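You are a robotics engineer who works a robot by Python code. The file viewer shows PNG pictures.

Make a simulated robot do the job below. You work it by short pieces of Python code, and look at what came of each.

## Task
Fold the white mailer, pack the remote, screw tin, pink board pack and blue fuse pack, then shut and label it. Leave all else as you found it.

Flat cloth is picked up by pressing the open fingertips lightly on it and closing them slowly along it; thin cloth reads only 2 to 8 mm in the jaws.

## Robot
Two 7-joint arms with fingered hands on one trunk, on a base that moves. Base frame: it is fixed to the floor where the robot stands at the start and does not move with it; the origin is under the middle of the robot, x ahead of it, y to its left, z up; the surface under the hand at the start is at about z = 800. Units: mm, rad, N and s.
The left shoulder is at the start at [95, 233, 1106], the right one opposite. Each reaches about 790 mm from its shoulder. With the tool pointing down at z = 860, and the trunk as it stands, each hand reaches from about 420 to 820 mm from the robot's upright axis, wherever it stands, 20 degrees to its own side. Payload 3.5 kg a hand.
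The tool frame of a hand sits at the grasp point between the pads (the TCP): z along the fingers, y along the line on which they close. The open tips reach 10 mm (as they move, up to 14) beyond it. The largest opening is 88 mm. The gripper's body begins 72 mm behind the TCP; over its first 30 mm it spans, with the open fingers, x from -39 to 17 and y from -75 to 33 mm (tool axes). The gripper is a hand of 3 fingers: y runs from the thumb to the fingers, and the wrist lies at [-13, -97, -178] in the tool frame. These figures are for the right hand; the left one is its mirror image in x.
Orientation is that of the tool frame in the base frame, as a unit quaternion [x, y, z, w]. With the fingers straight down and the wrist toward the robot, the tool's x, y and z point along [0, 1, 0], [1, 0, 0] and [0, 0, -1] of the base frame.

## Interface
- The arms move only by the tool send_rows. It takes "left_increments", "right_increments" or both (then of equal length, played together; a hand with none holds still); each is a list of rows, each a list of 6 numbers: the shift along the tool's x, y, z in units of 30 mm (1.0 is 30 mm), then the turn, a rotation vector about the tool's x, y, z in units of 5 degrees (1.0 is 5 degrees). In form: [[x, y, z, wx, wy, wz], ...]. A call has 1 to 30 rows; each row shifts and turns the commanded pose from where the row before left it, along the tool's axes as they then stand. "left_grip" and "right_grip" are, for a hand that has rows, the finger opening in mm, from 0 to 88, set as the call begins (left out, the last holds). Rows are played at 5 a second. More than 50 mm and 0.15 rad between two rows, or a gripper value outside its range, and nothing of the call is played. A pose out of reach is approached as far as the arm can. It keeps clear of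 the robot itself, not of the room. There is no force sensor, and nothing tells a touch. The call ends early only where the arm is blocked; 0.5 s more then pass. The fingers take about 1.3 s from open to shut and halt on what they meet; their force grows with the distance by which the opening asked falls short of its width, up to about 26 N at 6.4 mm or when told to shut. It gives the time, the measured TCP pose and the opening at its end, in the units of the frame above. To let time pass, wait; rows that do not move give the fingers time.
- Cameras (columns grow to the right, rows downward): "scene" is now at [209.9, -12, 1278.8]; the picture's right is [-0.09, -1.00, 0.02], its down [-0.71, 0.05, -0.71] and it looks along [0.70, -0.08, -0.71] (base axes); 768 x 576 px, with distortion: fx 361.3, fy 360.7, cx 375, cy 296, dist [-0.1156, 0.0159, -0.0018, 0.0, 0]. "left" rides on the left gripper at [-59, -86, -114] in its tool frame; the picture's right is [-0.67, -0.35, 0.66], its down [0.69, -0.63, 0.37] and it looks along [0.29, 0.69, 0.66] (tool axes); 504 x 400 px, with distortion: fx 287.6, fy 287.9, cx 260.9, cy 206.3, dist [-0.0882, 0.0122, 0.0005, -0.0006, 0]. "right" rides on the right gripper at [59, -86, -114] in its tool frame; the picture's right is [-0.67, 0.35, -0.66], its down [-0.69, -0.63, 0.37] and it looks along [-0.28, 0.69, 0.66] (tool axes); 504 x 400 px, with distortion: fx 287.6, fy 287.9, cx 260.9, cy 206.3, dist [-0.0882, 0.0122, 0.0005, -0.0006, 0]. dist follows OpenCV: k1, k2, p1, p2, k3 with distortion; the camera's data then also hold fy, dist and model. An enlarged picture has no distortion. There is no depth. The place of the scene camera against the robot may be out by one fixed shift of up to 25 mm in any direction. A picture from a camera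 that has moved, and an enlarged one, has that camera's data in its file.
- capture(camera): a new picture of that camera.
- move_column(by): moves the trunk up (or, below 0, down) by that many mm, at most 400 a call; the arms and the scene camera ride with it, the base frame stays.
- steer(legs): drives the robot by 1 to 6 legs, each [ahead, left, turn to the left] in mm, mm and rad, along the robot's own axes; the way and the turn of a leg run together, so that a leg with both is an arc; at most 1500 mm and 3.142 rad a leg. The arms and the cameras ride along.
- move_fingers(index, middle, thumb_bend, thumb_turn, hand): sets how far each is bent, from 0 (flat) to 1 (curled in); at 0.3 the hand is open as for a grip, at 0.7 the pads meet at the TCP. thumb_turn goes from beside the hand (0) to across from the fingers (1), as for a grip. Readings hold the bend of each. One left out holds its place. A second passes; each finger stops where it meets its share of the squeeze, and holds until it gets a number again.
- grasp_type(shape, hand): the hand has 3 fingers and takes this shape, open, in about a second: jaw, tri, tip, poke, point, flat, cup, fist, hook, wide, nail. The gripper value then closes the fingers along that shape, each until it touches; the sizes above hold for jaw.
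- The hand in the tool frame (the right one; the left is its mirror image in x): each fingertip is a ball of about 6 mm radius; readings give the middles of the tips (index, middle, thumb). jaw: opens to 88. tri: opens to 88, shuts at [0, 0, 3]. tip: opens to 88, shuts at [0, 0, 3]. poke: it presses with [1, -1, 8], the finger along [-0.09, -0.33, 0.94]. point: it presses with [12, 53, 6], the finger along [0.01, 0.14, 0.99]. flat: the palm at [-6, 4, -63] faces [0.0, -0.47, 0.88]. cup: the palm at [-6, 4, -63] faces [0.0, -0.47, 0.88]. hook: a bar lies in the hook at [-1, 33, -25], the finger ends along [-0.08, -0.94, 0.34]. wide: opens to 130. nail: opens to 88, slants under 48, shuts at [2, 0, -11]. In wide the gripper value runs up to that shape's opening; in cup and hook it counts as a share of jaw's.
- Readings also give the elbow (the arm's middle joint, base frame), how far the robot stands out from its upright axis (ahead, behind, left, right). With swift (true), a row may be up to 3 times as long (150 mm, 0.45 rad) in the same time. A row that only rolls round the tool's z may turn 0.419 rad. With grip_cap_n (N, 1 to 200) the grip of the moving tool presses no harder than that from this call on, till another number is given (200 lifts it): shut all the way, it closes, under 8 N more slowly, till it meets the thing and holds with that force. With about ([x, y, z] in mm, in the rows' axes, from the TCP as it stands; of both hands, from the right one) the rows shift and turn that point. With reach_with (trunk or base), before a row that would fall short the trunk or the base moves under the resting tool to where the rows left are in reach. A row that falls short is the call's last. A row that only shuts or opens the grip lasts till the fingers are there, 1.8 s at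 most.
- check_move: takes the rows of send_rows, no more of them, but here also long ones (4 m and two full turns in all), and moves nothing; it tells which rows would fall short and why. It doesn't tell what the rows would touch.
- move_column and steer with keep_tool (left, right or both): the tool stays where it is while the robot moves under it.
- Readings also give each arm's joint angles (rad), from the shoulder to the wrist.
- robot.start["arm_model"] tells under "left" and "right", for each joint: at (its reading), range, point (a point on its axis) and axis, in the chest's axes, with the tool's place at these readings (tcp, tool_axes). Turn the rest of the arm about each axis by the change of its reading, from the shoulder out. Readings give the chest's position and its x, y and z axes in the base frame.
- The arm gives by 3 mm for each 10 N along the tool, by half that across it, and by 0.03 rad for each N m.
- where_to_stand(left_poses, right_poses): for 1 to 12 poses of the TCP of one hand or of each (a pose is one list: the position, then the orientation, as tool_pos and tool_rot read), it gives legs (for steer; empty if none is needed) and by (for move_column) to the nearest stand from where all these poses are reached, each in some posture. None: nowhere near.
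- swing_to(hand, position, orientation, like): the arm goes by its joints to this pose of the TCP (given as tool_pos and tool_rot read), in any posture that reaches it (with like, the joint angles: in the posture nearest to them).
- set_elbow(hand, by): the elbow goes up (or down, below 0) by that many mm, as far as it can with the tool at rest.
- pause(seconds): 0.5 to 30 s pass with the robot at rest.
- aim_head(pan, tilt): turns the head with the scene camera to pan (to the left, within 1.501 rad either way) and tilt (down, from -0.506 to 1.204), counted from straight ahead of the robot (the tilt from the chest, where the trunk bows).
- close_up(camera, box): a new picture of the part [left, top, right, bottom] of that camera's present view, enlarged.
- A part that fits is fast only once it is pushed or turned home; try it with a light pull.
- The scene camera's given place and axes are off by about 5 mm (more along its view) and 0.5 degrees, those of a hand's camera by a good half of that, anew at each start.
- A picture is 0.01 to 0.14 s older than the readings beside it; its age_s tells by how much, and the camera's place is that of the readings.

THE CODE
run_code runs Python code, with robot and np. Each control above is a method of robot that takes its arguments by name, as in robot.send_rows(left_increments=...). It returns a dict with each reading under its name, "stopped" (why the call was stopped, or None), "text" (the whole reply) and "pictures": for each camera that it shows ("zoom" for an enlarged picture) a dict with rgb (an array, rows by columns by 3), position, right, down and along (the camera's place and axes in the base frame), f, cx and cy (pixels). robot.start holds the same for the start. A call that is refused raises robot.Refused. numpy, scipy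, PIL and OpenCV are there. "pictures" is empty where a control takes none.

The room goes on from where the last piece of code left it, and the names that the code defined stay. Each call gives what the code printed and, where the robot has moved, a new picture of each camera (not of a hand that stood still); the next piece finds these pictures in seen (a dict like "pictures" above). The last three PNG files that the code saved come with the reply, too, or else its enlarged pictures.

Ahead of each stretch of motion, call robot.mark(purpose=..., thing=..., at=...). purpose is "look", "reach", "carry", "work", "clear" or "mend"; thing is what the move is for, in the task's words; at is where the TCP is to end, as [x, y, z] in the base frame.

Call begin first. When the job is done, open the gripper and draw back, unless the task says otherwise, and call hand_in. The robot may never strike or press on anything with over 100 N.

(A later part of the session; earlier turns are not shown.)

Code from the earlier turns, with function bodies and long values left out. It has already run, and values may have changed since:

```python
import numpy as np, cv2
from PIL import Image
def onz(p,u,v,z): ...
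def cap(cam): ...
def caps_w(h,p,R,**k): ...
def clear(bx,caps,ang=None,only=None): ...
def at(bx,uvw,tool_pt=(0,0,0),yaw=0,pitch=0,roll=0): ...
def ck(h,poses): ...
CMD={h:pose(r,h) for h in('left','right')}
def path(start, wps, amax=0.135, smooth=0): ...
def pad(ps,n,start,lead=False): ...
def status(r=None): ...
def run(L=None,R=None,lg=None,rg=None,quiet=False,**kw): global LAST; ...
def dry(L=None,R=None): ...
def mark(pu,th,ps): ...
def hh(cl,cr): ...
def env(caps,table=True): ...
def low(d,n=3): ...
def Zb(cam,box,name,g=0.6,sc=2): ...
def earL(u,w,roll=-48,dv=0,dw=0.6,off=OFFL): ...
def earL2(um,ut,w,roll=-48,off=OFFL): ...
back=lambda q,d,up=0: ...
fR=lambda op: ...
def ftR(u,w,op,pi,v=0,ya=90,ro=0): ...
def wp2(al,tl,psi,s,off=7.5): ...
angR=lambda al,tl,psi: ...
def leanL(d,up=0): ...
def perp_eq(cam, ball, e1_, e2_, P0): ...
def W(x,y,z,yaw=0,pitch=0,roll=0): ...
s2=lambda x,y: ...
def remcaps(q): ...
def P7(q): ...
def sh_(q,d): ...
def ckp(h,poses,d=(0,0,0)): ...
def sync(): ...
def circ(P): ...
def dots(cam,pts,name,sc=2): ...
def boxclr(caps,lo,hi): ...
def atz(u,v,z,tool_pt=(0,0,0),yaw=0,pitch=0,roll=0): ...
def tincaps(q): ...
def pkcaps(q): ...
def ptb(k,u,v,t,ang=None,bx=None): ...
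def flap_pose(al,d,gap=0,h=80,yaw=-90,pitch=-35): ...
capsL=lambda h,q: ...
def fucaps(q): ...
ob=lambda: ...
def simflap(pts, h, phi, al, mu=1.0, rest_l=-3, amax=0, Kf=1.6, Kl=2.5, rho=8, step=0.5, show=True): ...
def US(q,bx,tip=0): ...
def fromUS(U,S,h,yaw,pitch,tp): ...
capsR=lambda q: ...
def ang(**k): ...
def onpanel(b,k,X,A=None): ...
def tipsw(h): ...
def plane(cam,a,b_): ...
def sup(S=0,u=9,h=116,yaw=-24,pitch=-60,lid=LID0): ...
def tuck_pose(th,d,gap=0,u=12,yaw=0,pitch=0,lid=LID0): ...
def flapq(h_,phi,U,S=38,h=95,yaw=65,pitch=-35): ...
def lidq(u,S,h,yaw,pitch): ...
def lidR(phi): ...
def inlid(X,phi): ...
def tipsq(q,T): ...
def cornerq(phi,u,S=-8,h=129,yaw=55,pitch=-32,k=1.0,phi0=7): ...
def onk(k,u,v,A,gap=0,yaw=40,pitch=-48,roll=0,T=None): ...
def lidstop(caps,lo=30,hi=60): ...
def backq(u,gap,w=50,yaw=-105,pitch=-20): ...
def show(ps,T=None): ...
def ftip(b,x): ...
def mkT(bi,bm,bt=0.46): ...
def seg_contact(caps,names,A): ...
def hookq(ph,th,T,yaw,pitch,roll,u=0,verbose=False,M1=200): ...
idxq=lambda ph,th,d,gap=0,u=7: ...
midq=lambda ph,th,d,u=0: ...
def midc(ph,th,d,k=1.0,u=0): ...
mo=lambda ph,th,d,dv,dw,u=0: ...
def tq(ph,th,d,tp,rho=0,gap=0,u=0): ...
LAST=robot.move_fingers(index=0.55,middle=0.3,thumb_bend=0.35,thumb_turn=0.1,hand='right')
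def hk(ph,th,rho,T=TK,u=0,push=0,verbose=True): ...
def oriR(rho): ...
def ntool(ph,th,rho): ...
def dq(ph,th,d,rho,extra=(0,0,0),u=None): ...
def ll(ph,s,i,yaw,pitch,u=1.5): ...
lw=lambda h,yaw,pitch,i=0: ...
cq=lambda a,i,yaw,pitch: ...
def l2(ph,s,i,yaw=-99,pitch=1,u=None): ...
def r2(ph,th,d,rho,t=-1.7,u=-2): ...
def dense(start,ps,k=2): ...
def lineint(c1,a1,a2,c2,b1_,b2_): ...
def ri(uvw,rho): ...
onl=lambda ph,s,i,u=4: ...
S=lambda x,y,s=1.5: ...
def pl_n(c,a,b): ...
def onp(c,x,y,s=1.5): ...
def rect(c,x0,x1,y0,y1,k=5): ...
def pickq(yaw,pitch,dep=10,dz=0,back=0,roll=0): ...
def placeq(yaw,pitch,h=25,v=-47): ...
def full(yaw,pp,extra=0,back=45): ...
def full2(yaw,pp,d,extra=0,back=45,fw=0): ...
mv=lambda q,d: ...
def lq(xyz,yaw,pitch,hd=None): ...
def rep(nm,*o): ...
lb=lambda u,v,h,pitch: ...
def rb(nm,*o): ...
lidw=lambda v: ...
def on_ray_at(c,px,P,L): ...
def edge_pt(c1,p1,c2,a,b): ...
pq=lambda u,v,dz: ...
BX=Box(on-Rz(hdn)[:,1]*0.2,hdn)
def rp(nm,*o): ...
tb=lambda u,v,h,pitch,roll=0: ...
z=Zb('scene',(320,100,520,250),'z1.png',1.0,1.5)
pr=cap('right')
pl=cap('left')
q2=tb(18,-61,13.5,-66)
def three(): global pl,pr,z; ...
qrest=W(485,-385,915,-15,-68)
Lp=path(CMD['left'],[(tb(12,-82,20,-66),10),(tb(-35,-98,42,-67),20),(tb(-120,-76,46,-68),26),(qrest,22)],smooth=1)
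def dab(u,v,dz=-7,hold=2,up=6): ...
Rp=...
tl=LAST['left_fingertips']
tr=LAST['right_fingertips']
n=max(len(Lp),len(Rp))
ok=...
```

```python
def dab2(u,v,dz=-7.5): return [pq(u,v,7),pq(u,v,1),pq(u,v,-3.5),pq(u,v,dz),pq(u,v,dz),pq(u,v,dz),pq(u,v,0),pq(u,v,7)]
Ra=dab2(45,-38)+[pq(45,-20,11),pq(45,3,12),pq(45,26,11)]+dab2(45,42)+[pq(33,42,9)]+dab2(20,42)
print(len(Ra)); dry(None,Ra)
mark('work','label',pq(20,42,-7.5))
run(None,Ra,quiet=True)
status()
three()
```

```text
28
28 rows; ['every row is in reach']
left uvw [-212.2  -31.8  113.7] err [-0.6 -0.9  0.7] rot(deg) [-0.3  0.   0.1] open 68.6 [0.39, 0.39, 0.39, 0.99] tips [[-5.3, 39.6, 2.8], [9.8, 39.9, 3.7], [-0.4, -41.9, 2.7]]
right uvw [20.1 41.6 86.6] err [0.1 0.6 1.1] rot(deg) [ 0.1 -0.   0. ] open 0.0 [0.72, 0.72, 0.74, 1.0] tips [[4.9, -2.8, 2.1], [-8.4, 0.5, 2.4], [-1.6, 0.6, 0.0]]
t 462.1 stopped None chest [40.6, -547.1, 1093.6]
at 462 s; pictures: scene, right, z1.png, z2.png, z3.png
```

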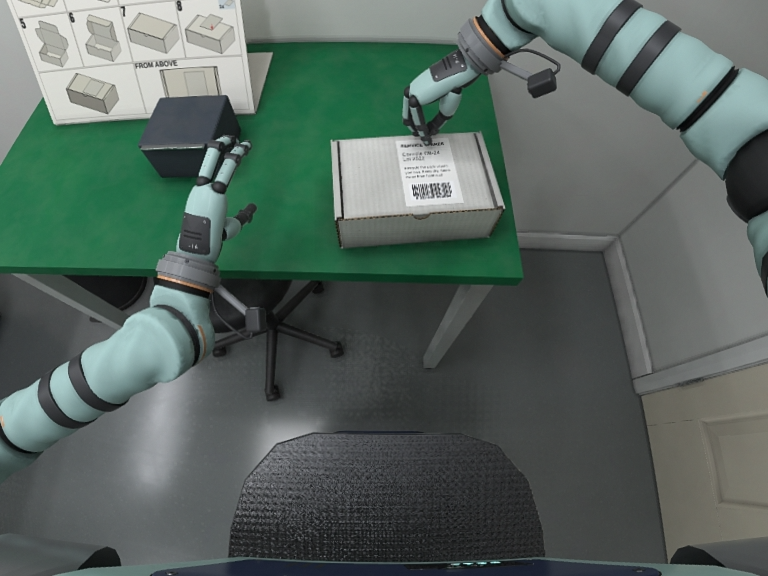

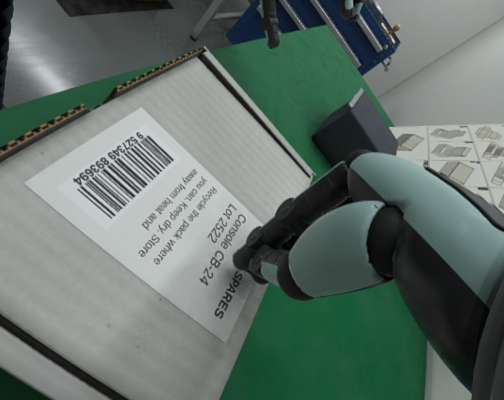

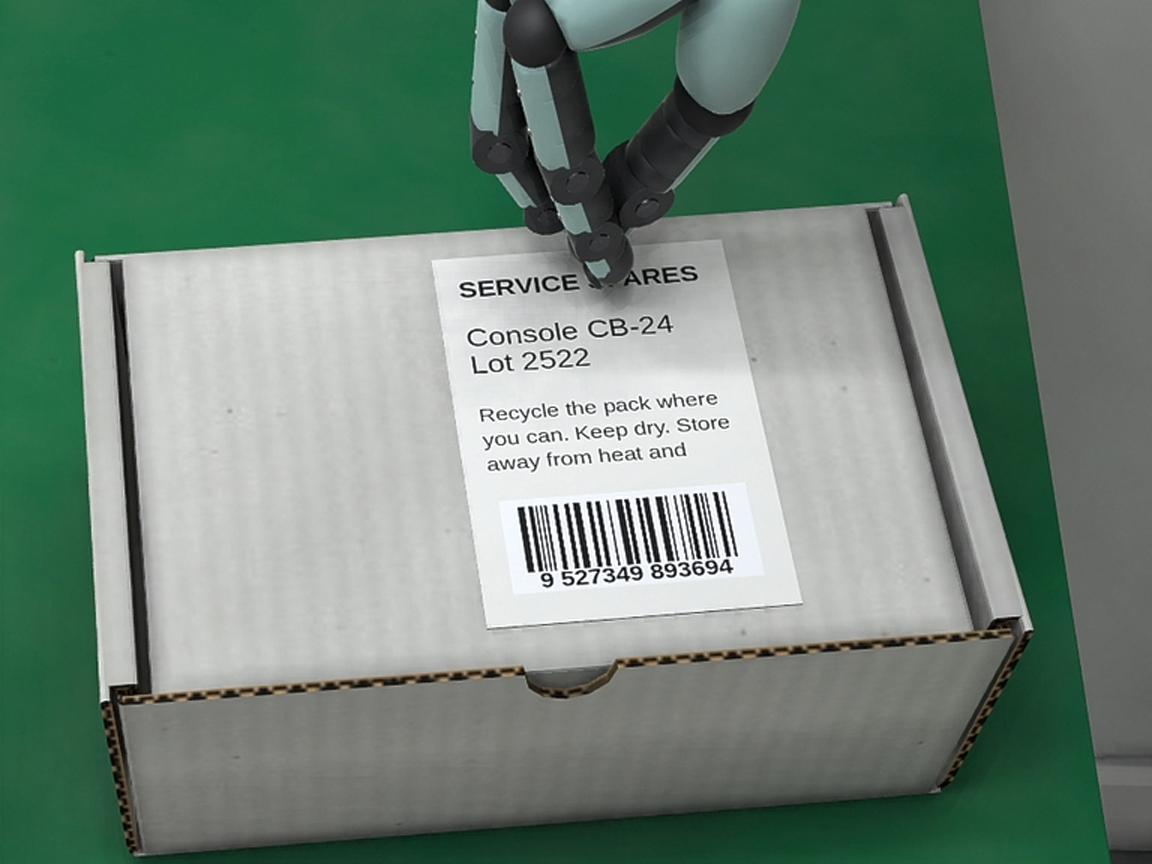

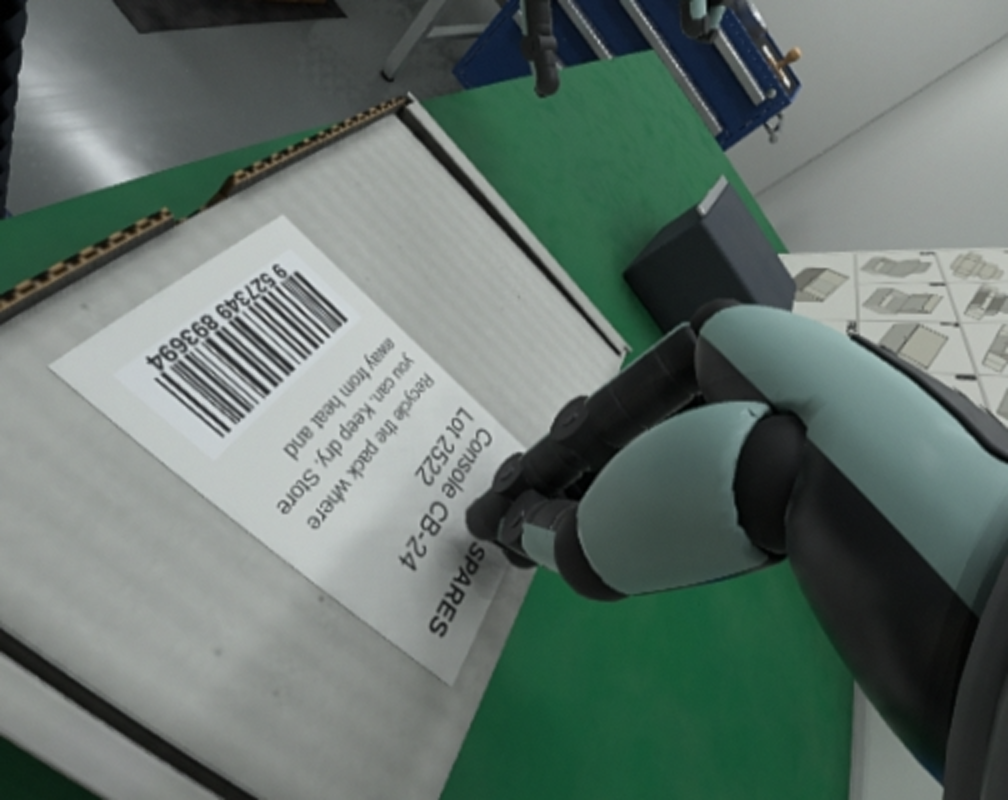

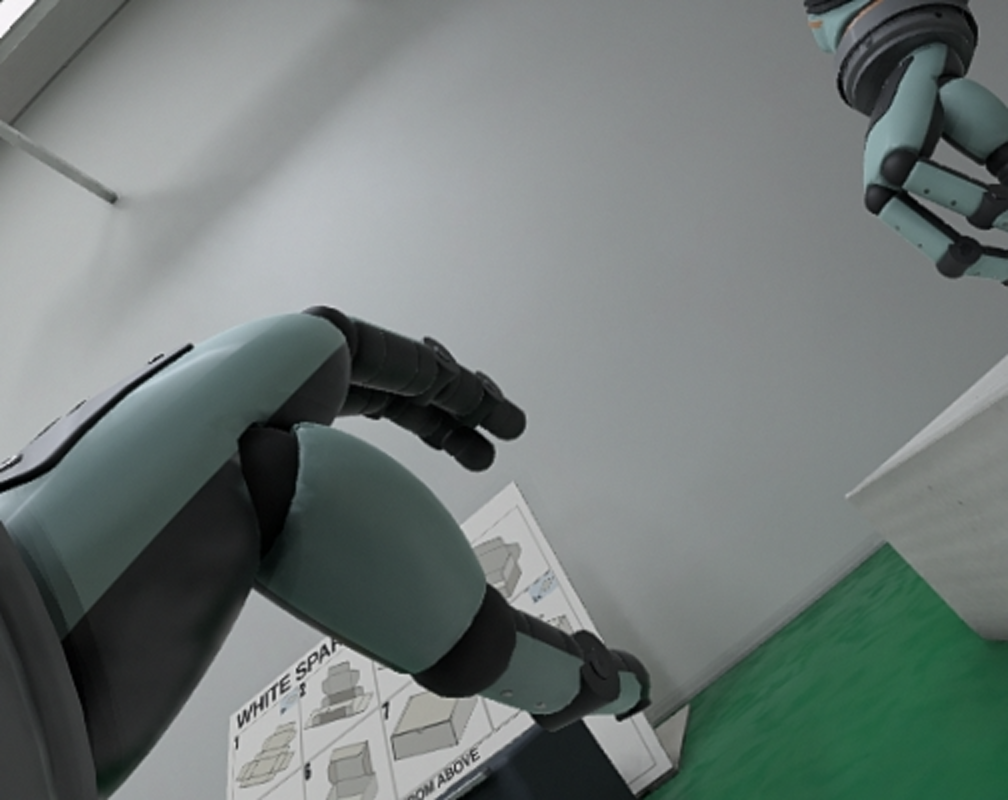

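```python
Rb=[pq(8,42,9)]+dab2(-4,42)+[pq(-4,26,11),pq(-4,3,12),pq(-4,-20,11)]+dab2(-4,-38)
out=path(Rb[-1],[(pq(0,-38,35),14),(pq(60,-60,110),28)],smooth=1)
dry(None,Rb+out)
print(len(Rb),len(out),np.round(out[-1][0]))
mark('work','label',pq(-4,-38,-7.5))
run(None,Rb)
three()
```

```text
26 rows; ['every row is in reach']
20 6 [ 480. -658.  987.]
left uvw [-212.2  -32.   113.9] err [-0.6 -1.   0.9] rot(deg) [-0.3  0.   0.1] open 68.6 [0.39, 0.39, 0.39, 0.99] tips [[-5.3, 39.6, 2.8], [9.8, 39.9, 3.7], [-0.4, -41.9, 2.7]]
right uvw [ -1.7 -38.   82.5] err [ 2.3  1.  -0.3] rot(deg) [ 0.1 -0.   0. ] open 0.0 [0.72, 0.72, 0.74, 1.0] tips [[4.9, -2.8, 2.1], [-8.4, 0.5, 2.4], [-1.6, 0.6, 0.0]]
t 466.6 stopped None chest [40.1, -545.5, 1092.8]
at 467 s; pictures: scene, right, z1.png, z2.png, z3.png
```

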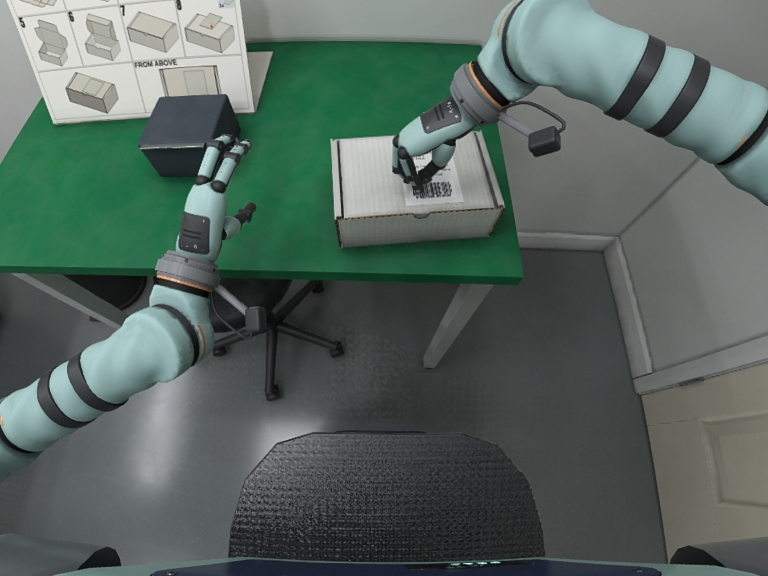

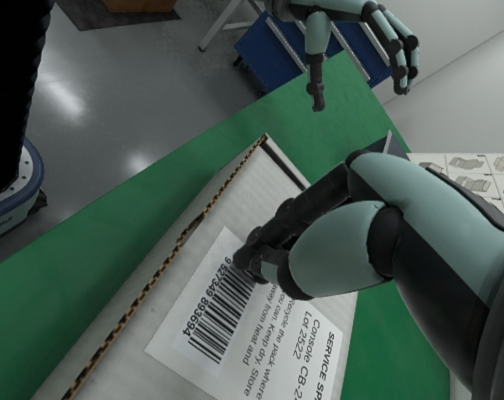

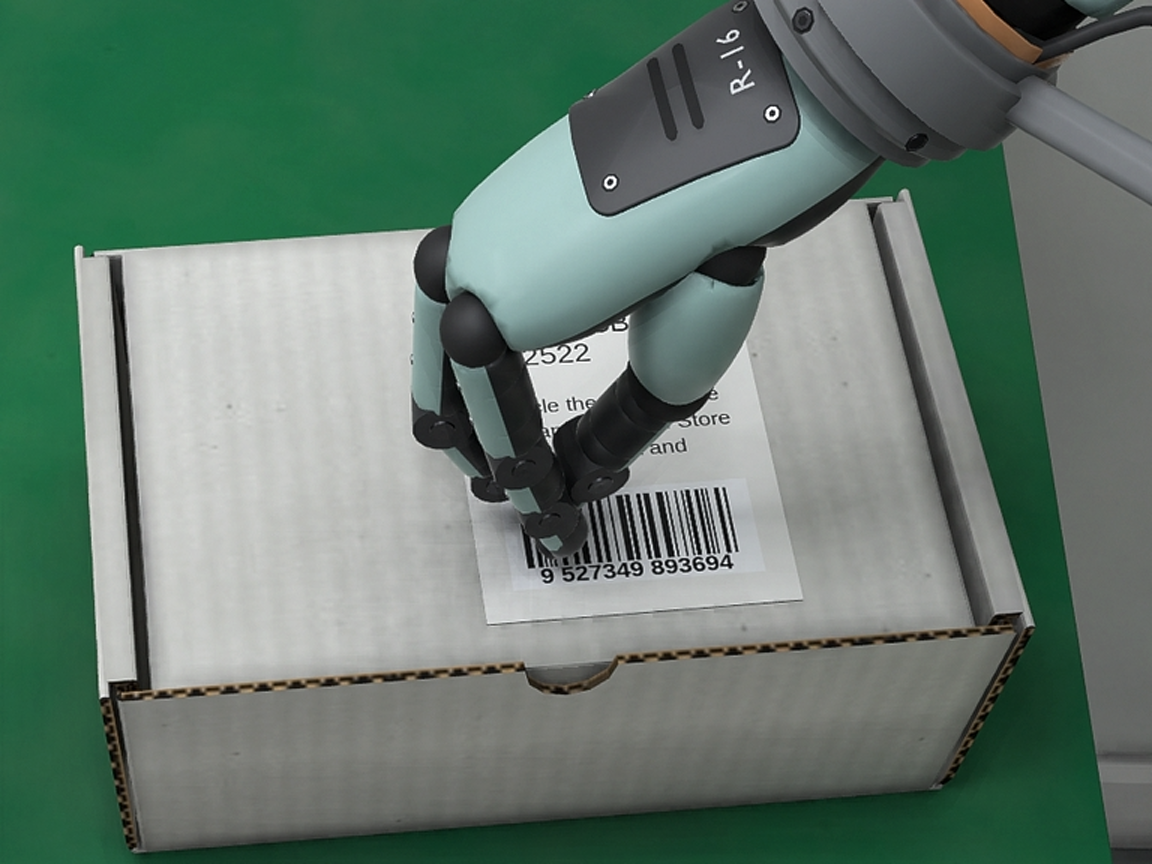

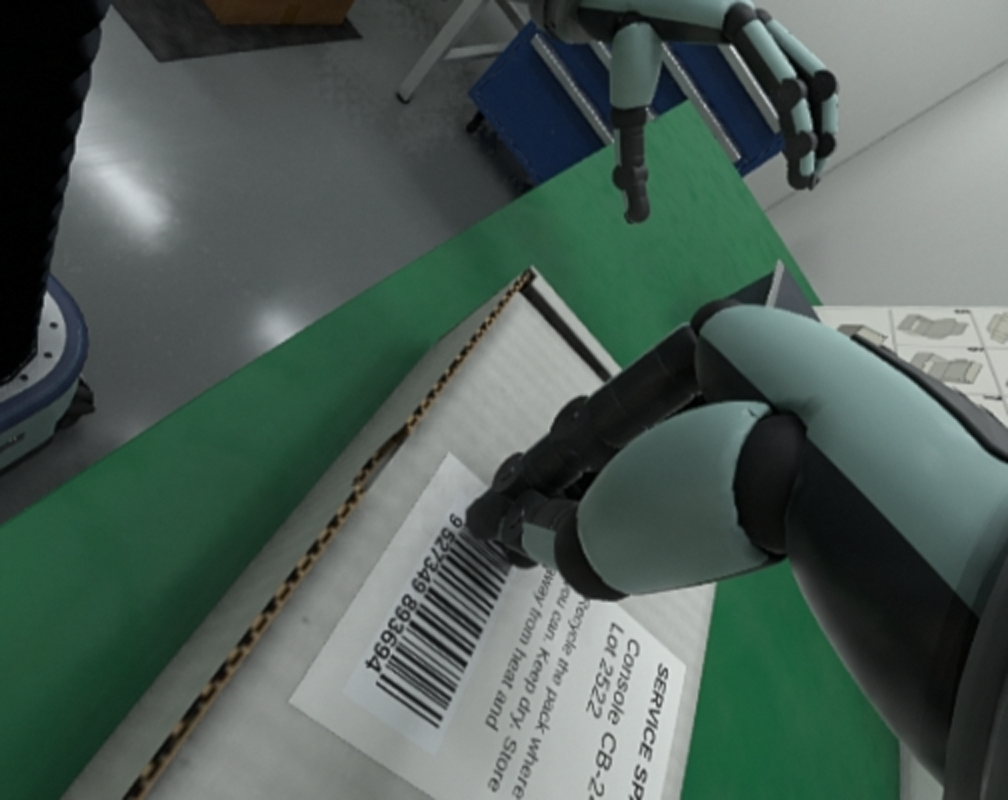

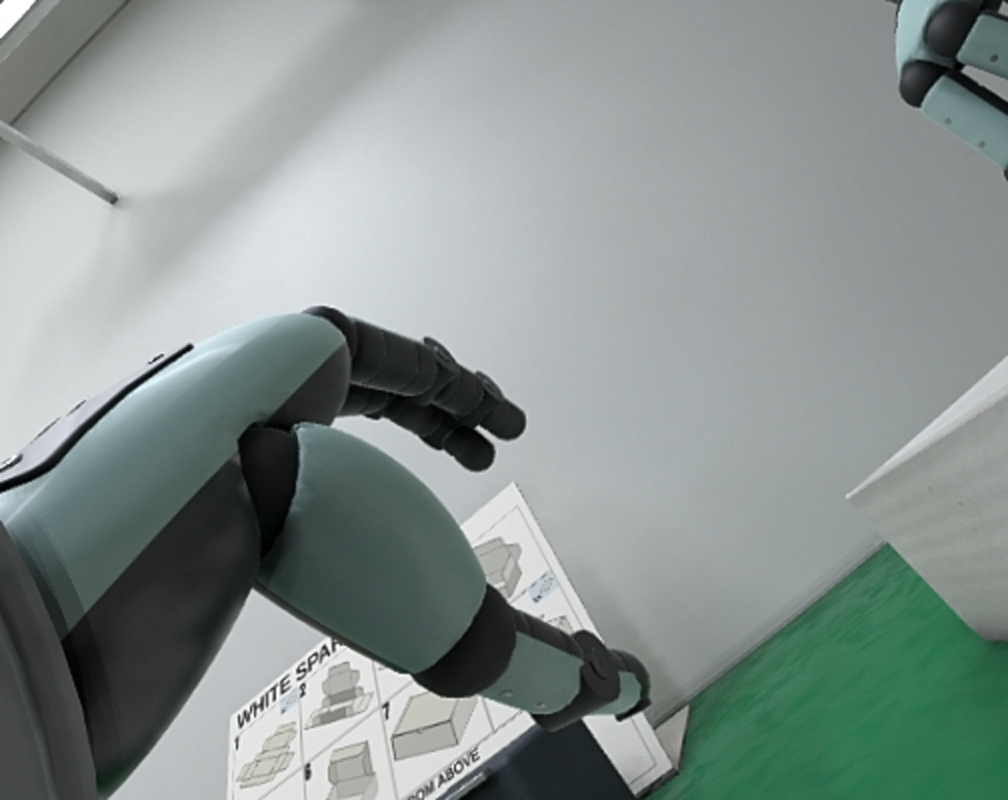

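```python
qe=at(BX,(95,-60,195),(0,0,0),70,-12)
out=path(CMD['right'],[(pq(0,-38,40),17),(qe,24)],smooth=1)
t=ck('right',out); print(t,len(out),np.round(qe[0]),LAST['right_elbow'] if 'right_elbow' in LAST else '')
if 'every row is in reach' in t:
    mark('clear','white mailer',qe)
    run(None,out,rg=70)
    z=Zb('scene',(320,100,520,250),'z1.png',1.0,1.5)
    z2=Zb('scene',(30,0,290,195),'z2.png',1.0,1.5)
    pr=cap('right'); Image.fromarray(cv2.resize(pr['rgb'],None,fx=2,fy=2,interpolation=cv2.INTER_CUBIC)).save('z3.png')
```

```text
every row is in reach 8 [ 484. -693.  997.] [351.8, -925.7, 1057.6]
left uvw [-212.5  -30.8  113.5] err [-0.9  0.2  0.5] rot(deg) [-0.1  0.   0.1] open 68.6 [0.39, 0.39, 0.39, 0.99] tips [[-5.3, 39.6, 2.8], [9.8, 39.9, 3.7], [-0.4, -41.9, 2.7]]
right uvw [ 94.8 -57.6 196.2] err [-0.2  2.4  1.2] rot(deg) [-0.1 -0.2  0.2] open 69.9 [0.38, 0.38, 0.39, 0.98] tips [[4.1, 40.9, 3.5], [-10.0, 41.1, 4.0], [0.1, -42.1, 2.2]]
t 469.2 stopped None chest [39.5, -546.9, 1094.1]
at 469 s; pictures: scene, right, z1.png, z2.png, z3.png
```

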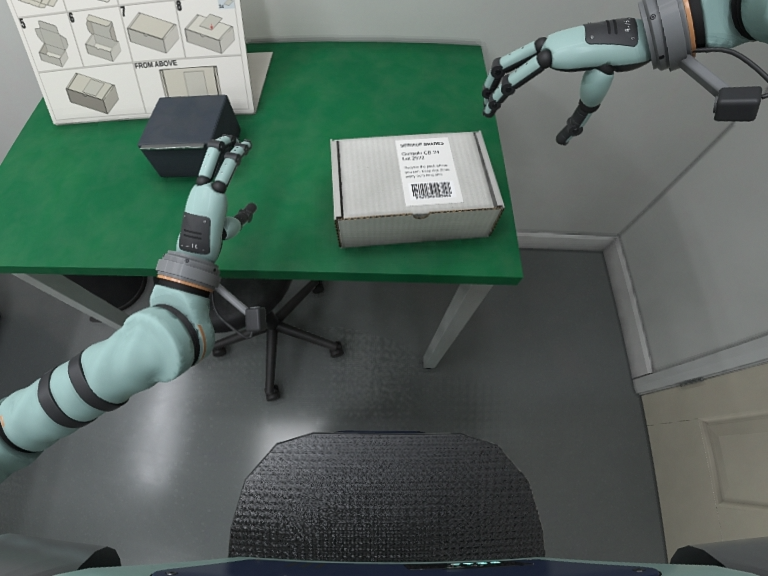

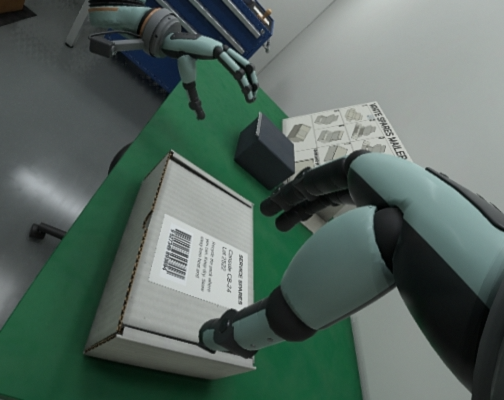

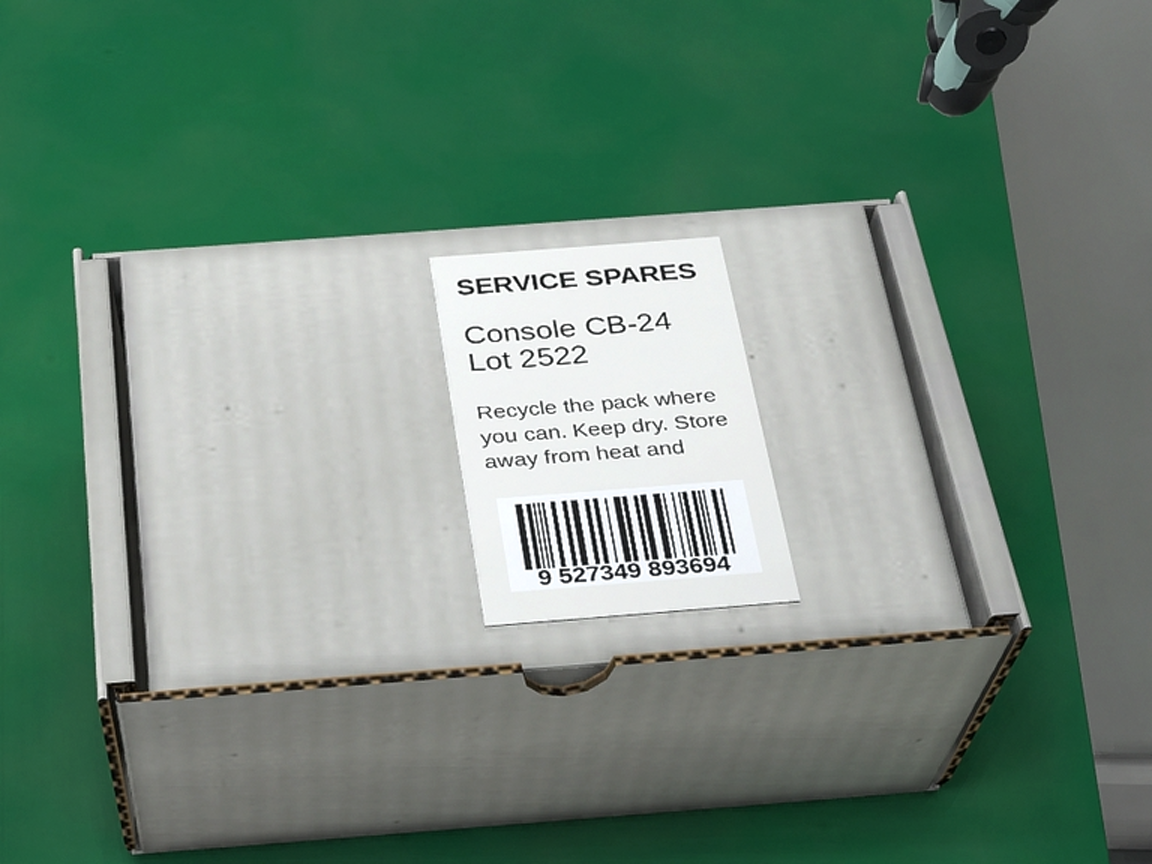

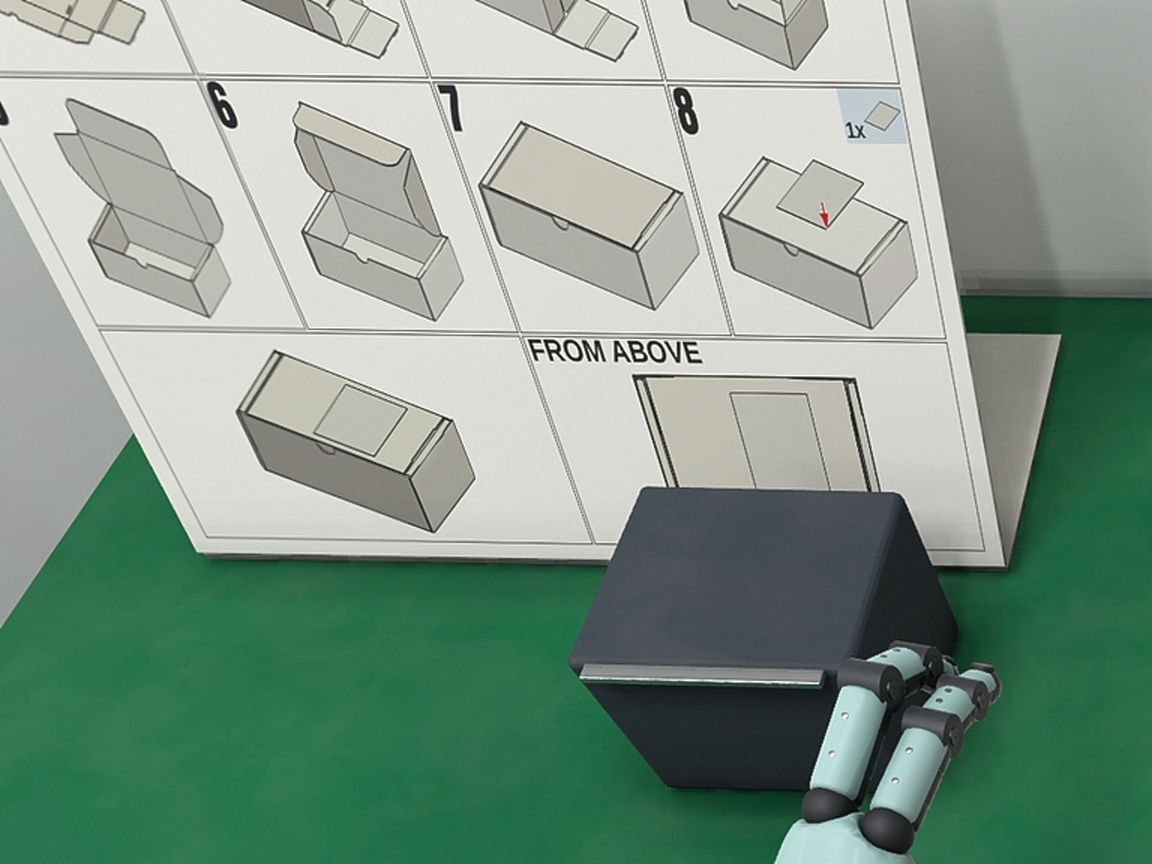

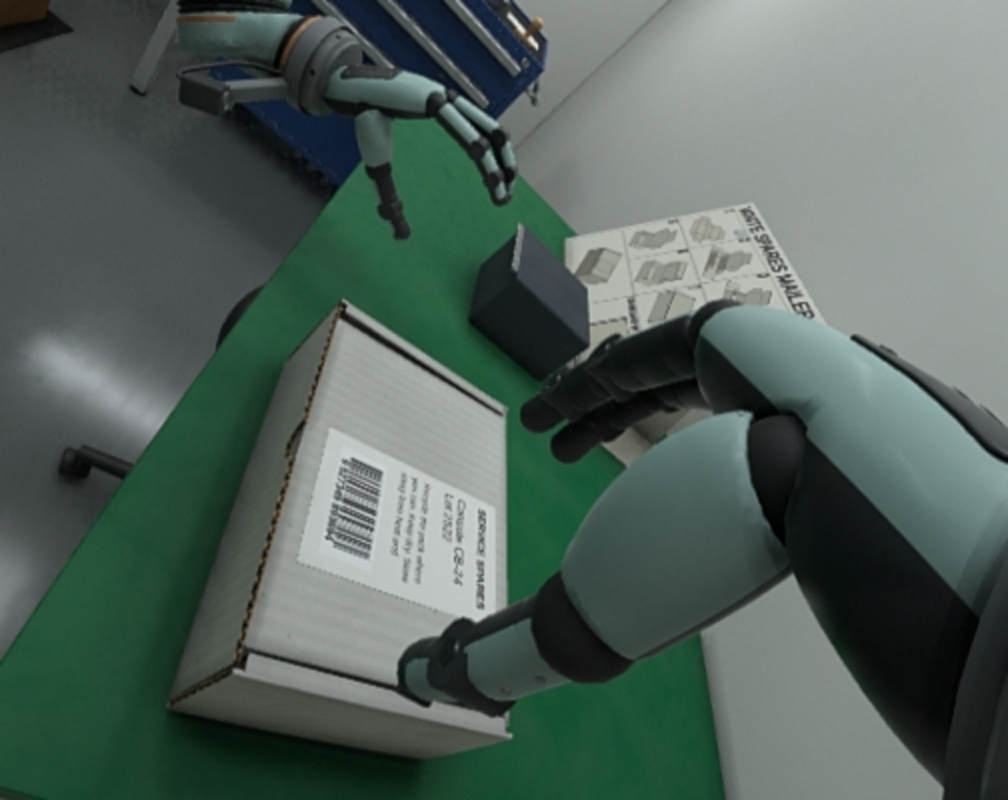

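```python
P={nm:BX.b(onz(z,*S(*p),802+w)) for nm,p,w in (('FL',(430,258),lidw(60)),('FR',(720,236),lidw(60)),('NL',(484,625),lidw(-55)),('NR',(800,601),lidw(-55)))}
for k,v in P.items(): print(k,np.round(v,1))
c=sum(P.values())/4; d=(P['FL']+P['FR']-P['NL']-P['NR'])/2
print('centre',np.round(c,1),'skew deg',round(np.degrees(np.arctan2(d[0],d[1])),1))
for nm,p,w in (('lidFL',(120,256),70),('lidFR',(864,199),70),('lidNL',(148,688),66),('lidNR',(970,625),66)):
    print(nm,np.round(BX.b(onz(z,*S(*p),802+w)),1))
Image.fromarray(robot.start['pictures']['scene']['rgb']).save('z1.png')
Image.fromarray(cap('scene')['rgb']).save('z2.png')
```

```text
FL [-17.8  61.   70.7]
FR [58.9 61.1 70.7]
NL [-18.6 -53.4  66.7]
NR [ 58.1 -54.   66.7]
centre [20.2  3.7 68.7] skew deg 0.4
lidFL [-98.3  70.7  70. ]
lidFR [99.6 71.  70. ]
lidNL [-100.   -62.9   66. ]
lidNR [ 97.6 -64.6  66. ]
at 469 s; pictures: z1.png, z2.png
```

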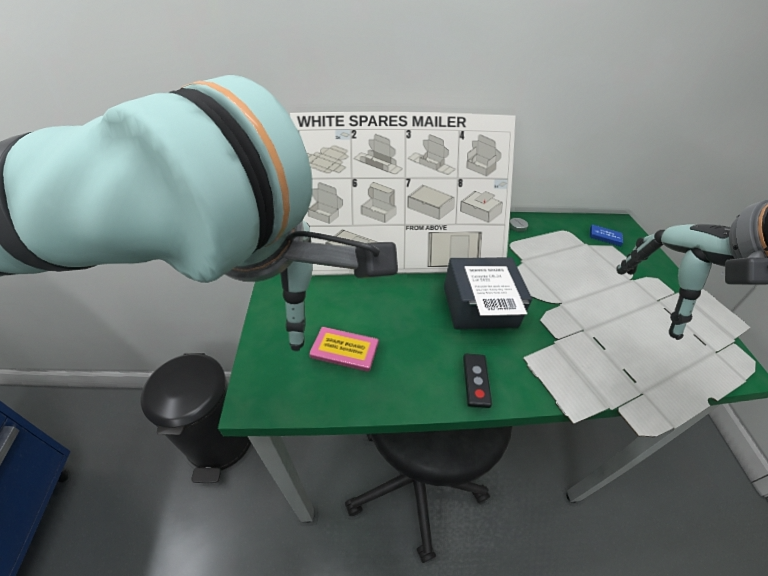

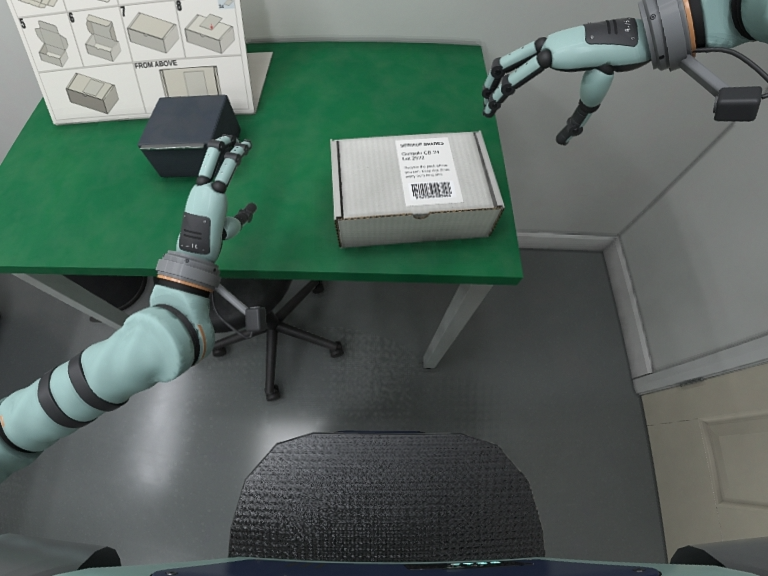

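Request:
hand_in()

```text
Handed in.
```

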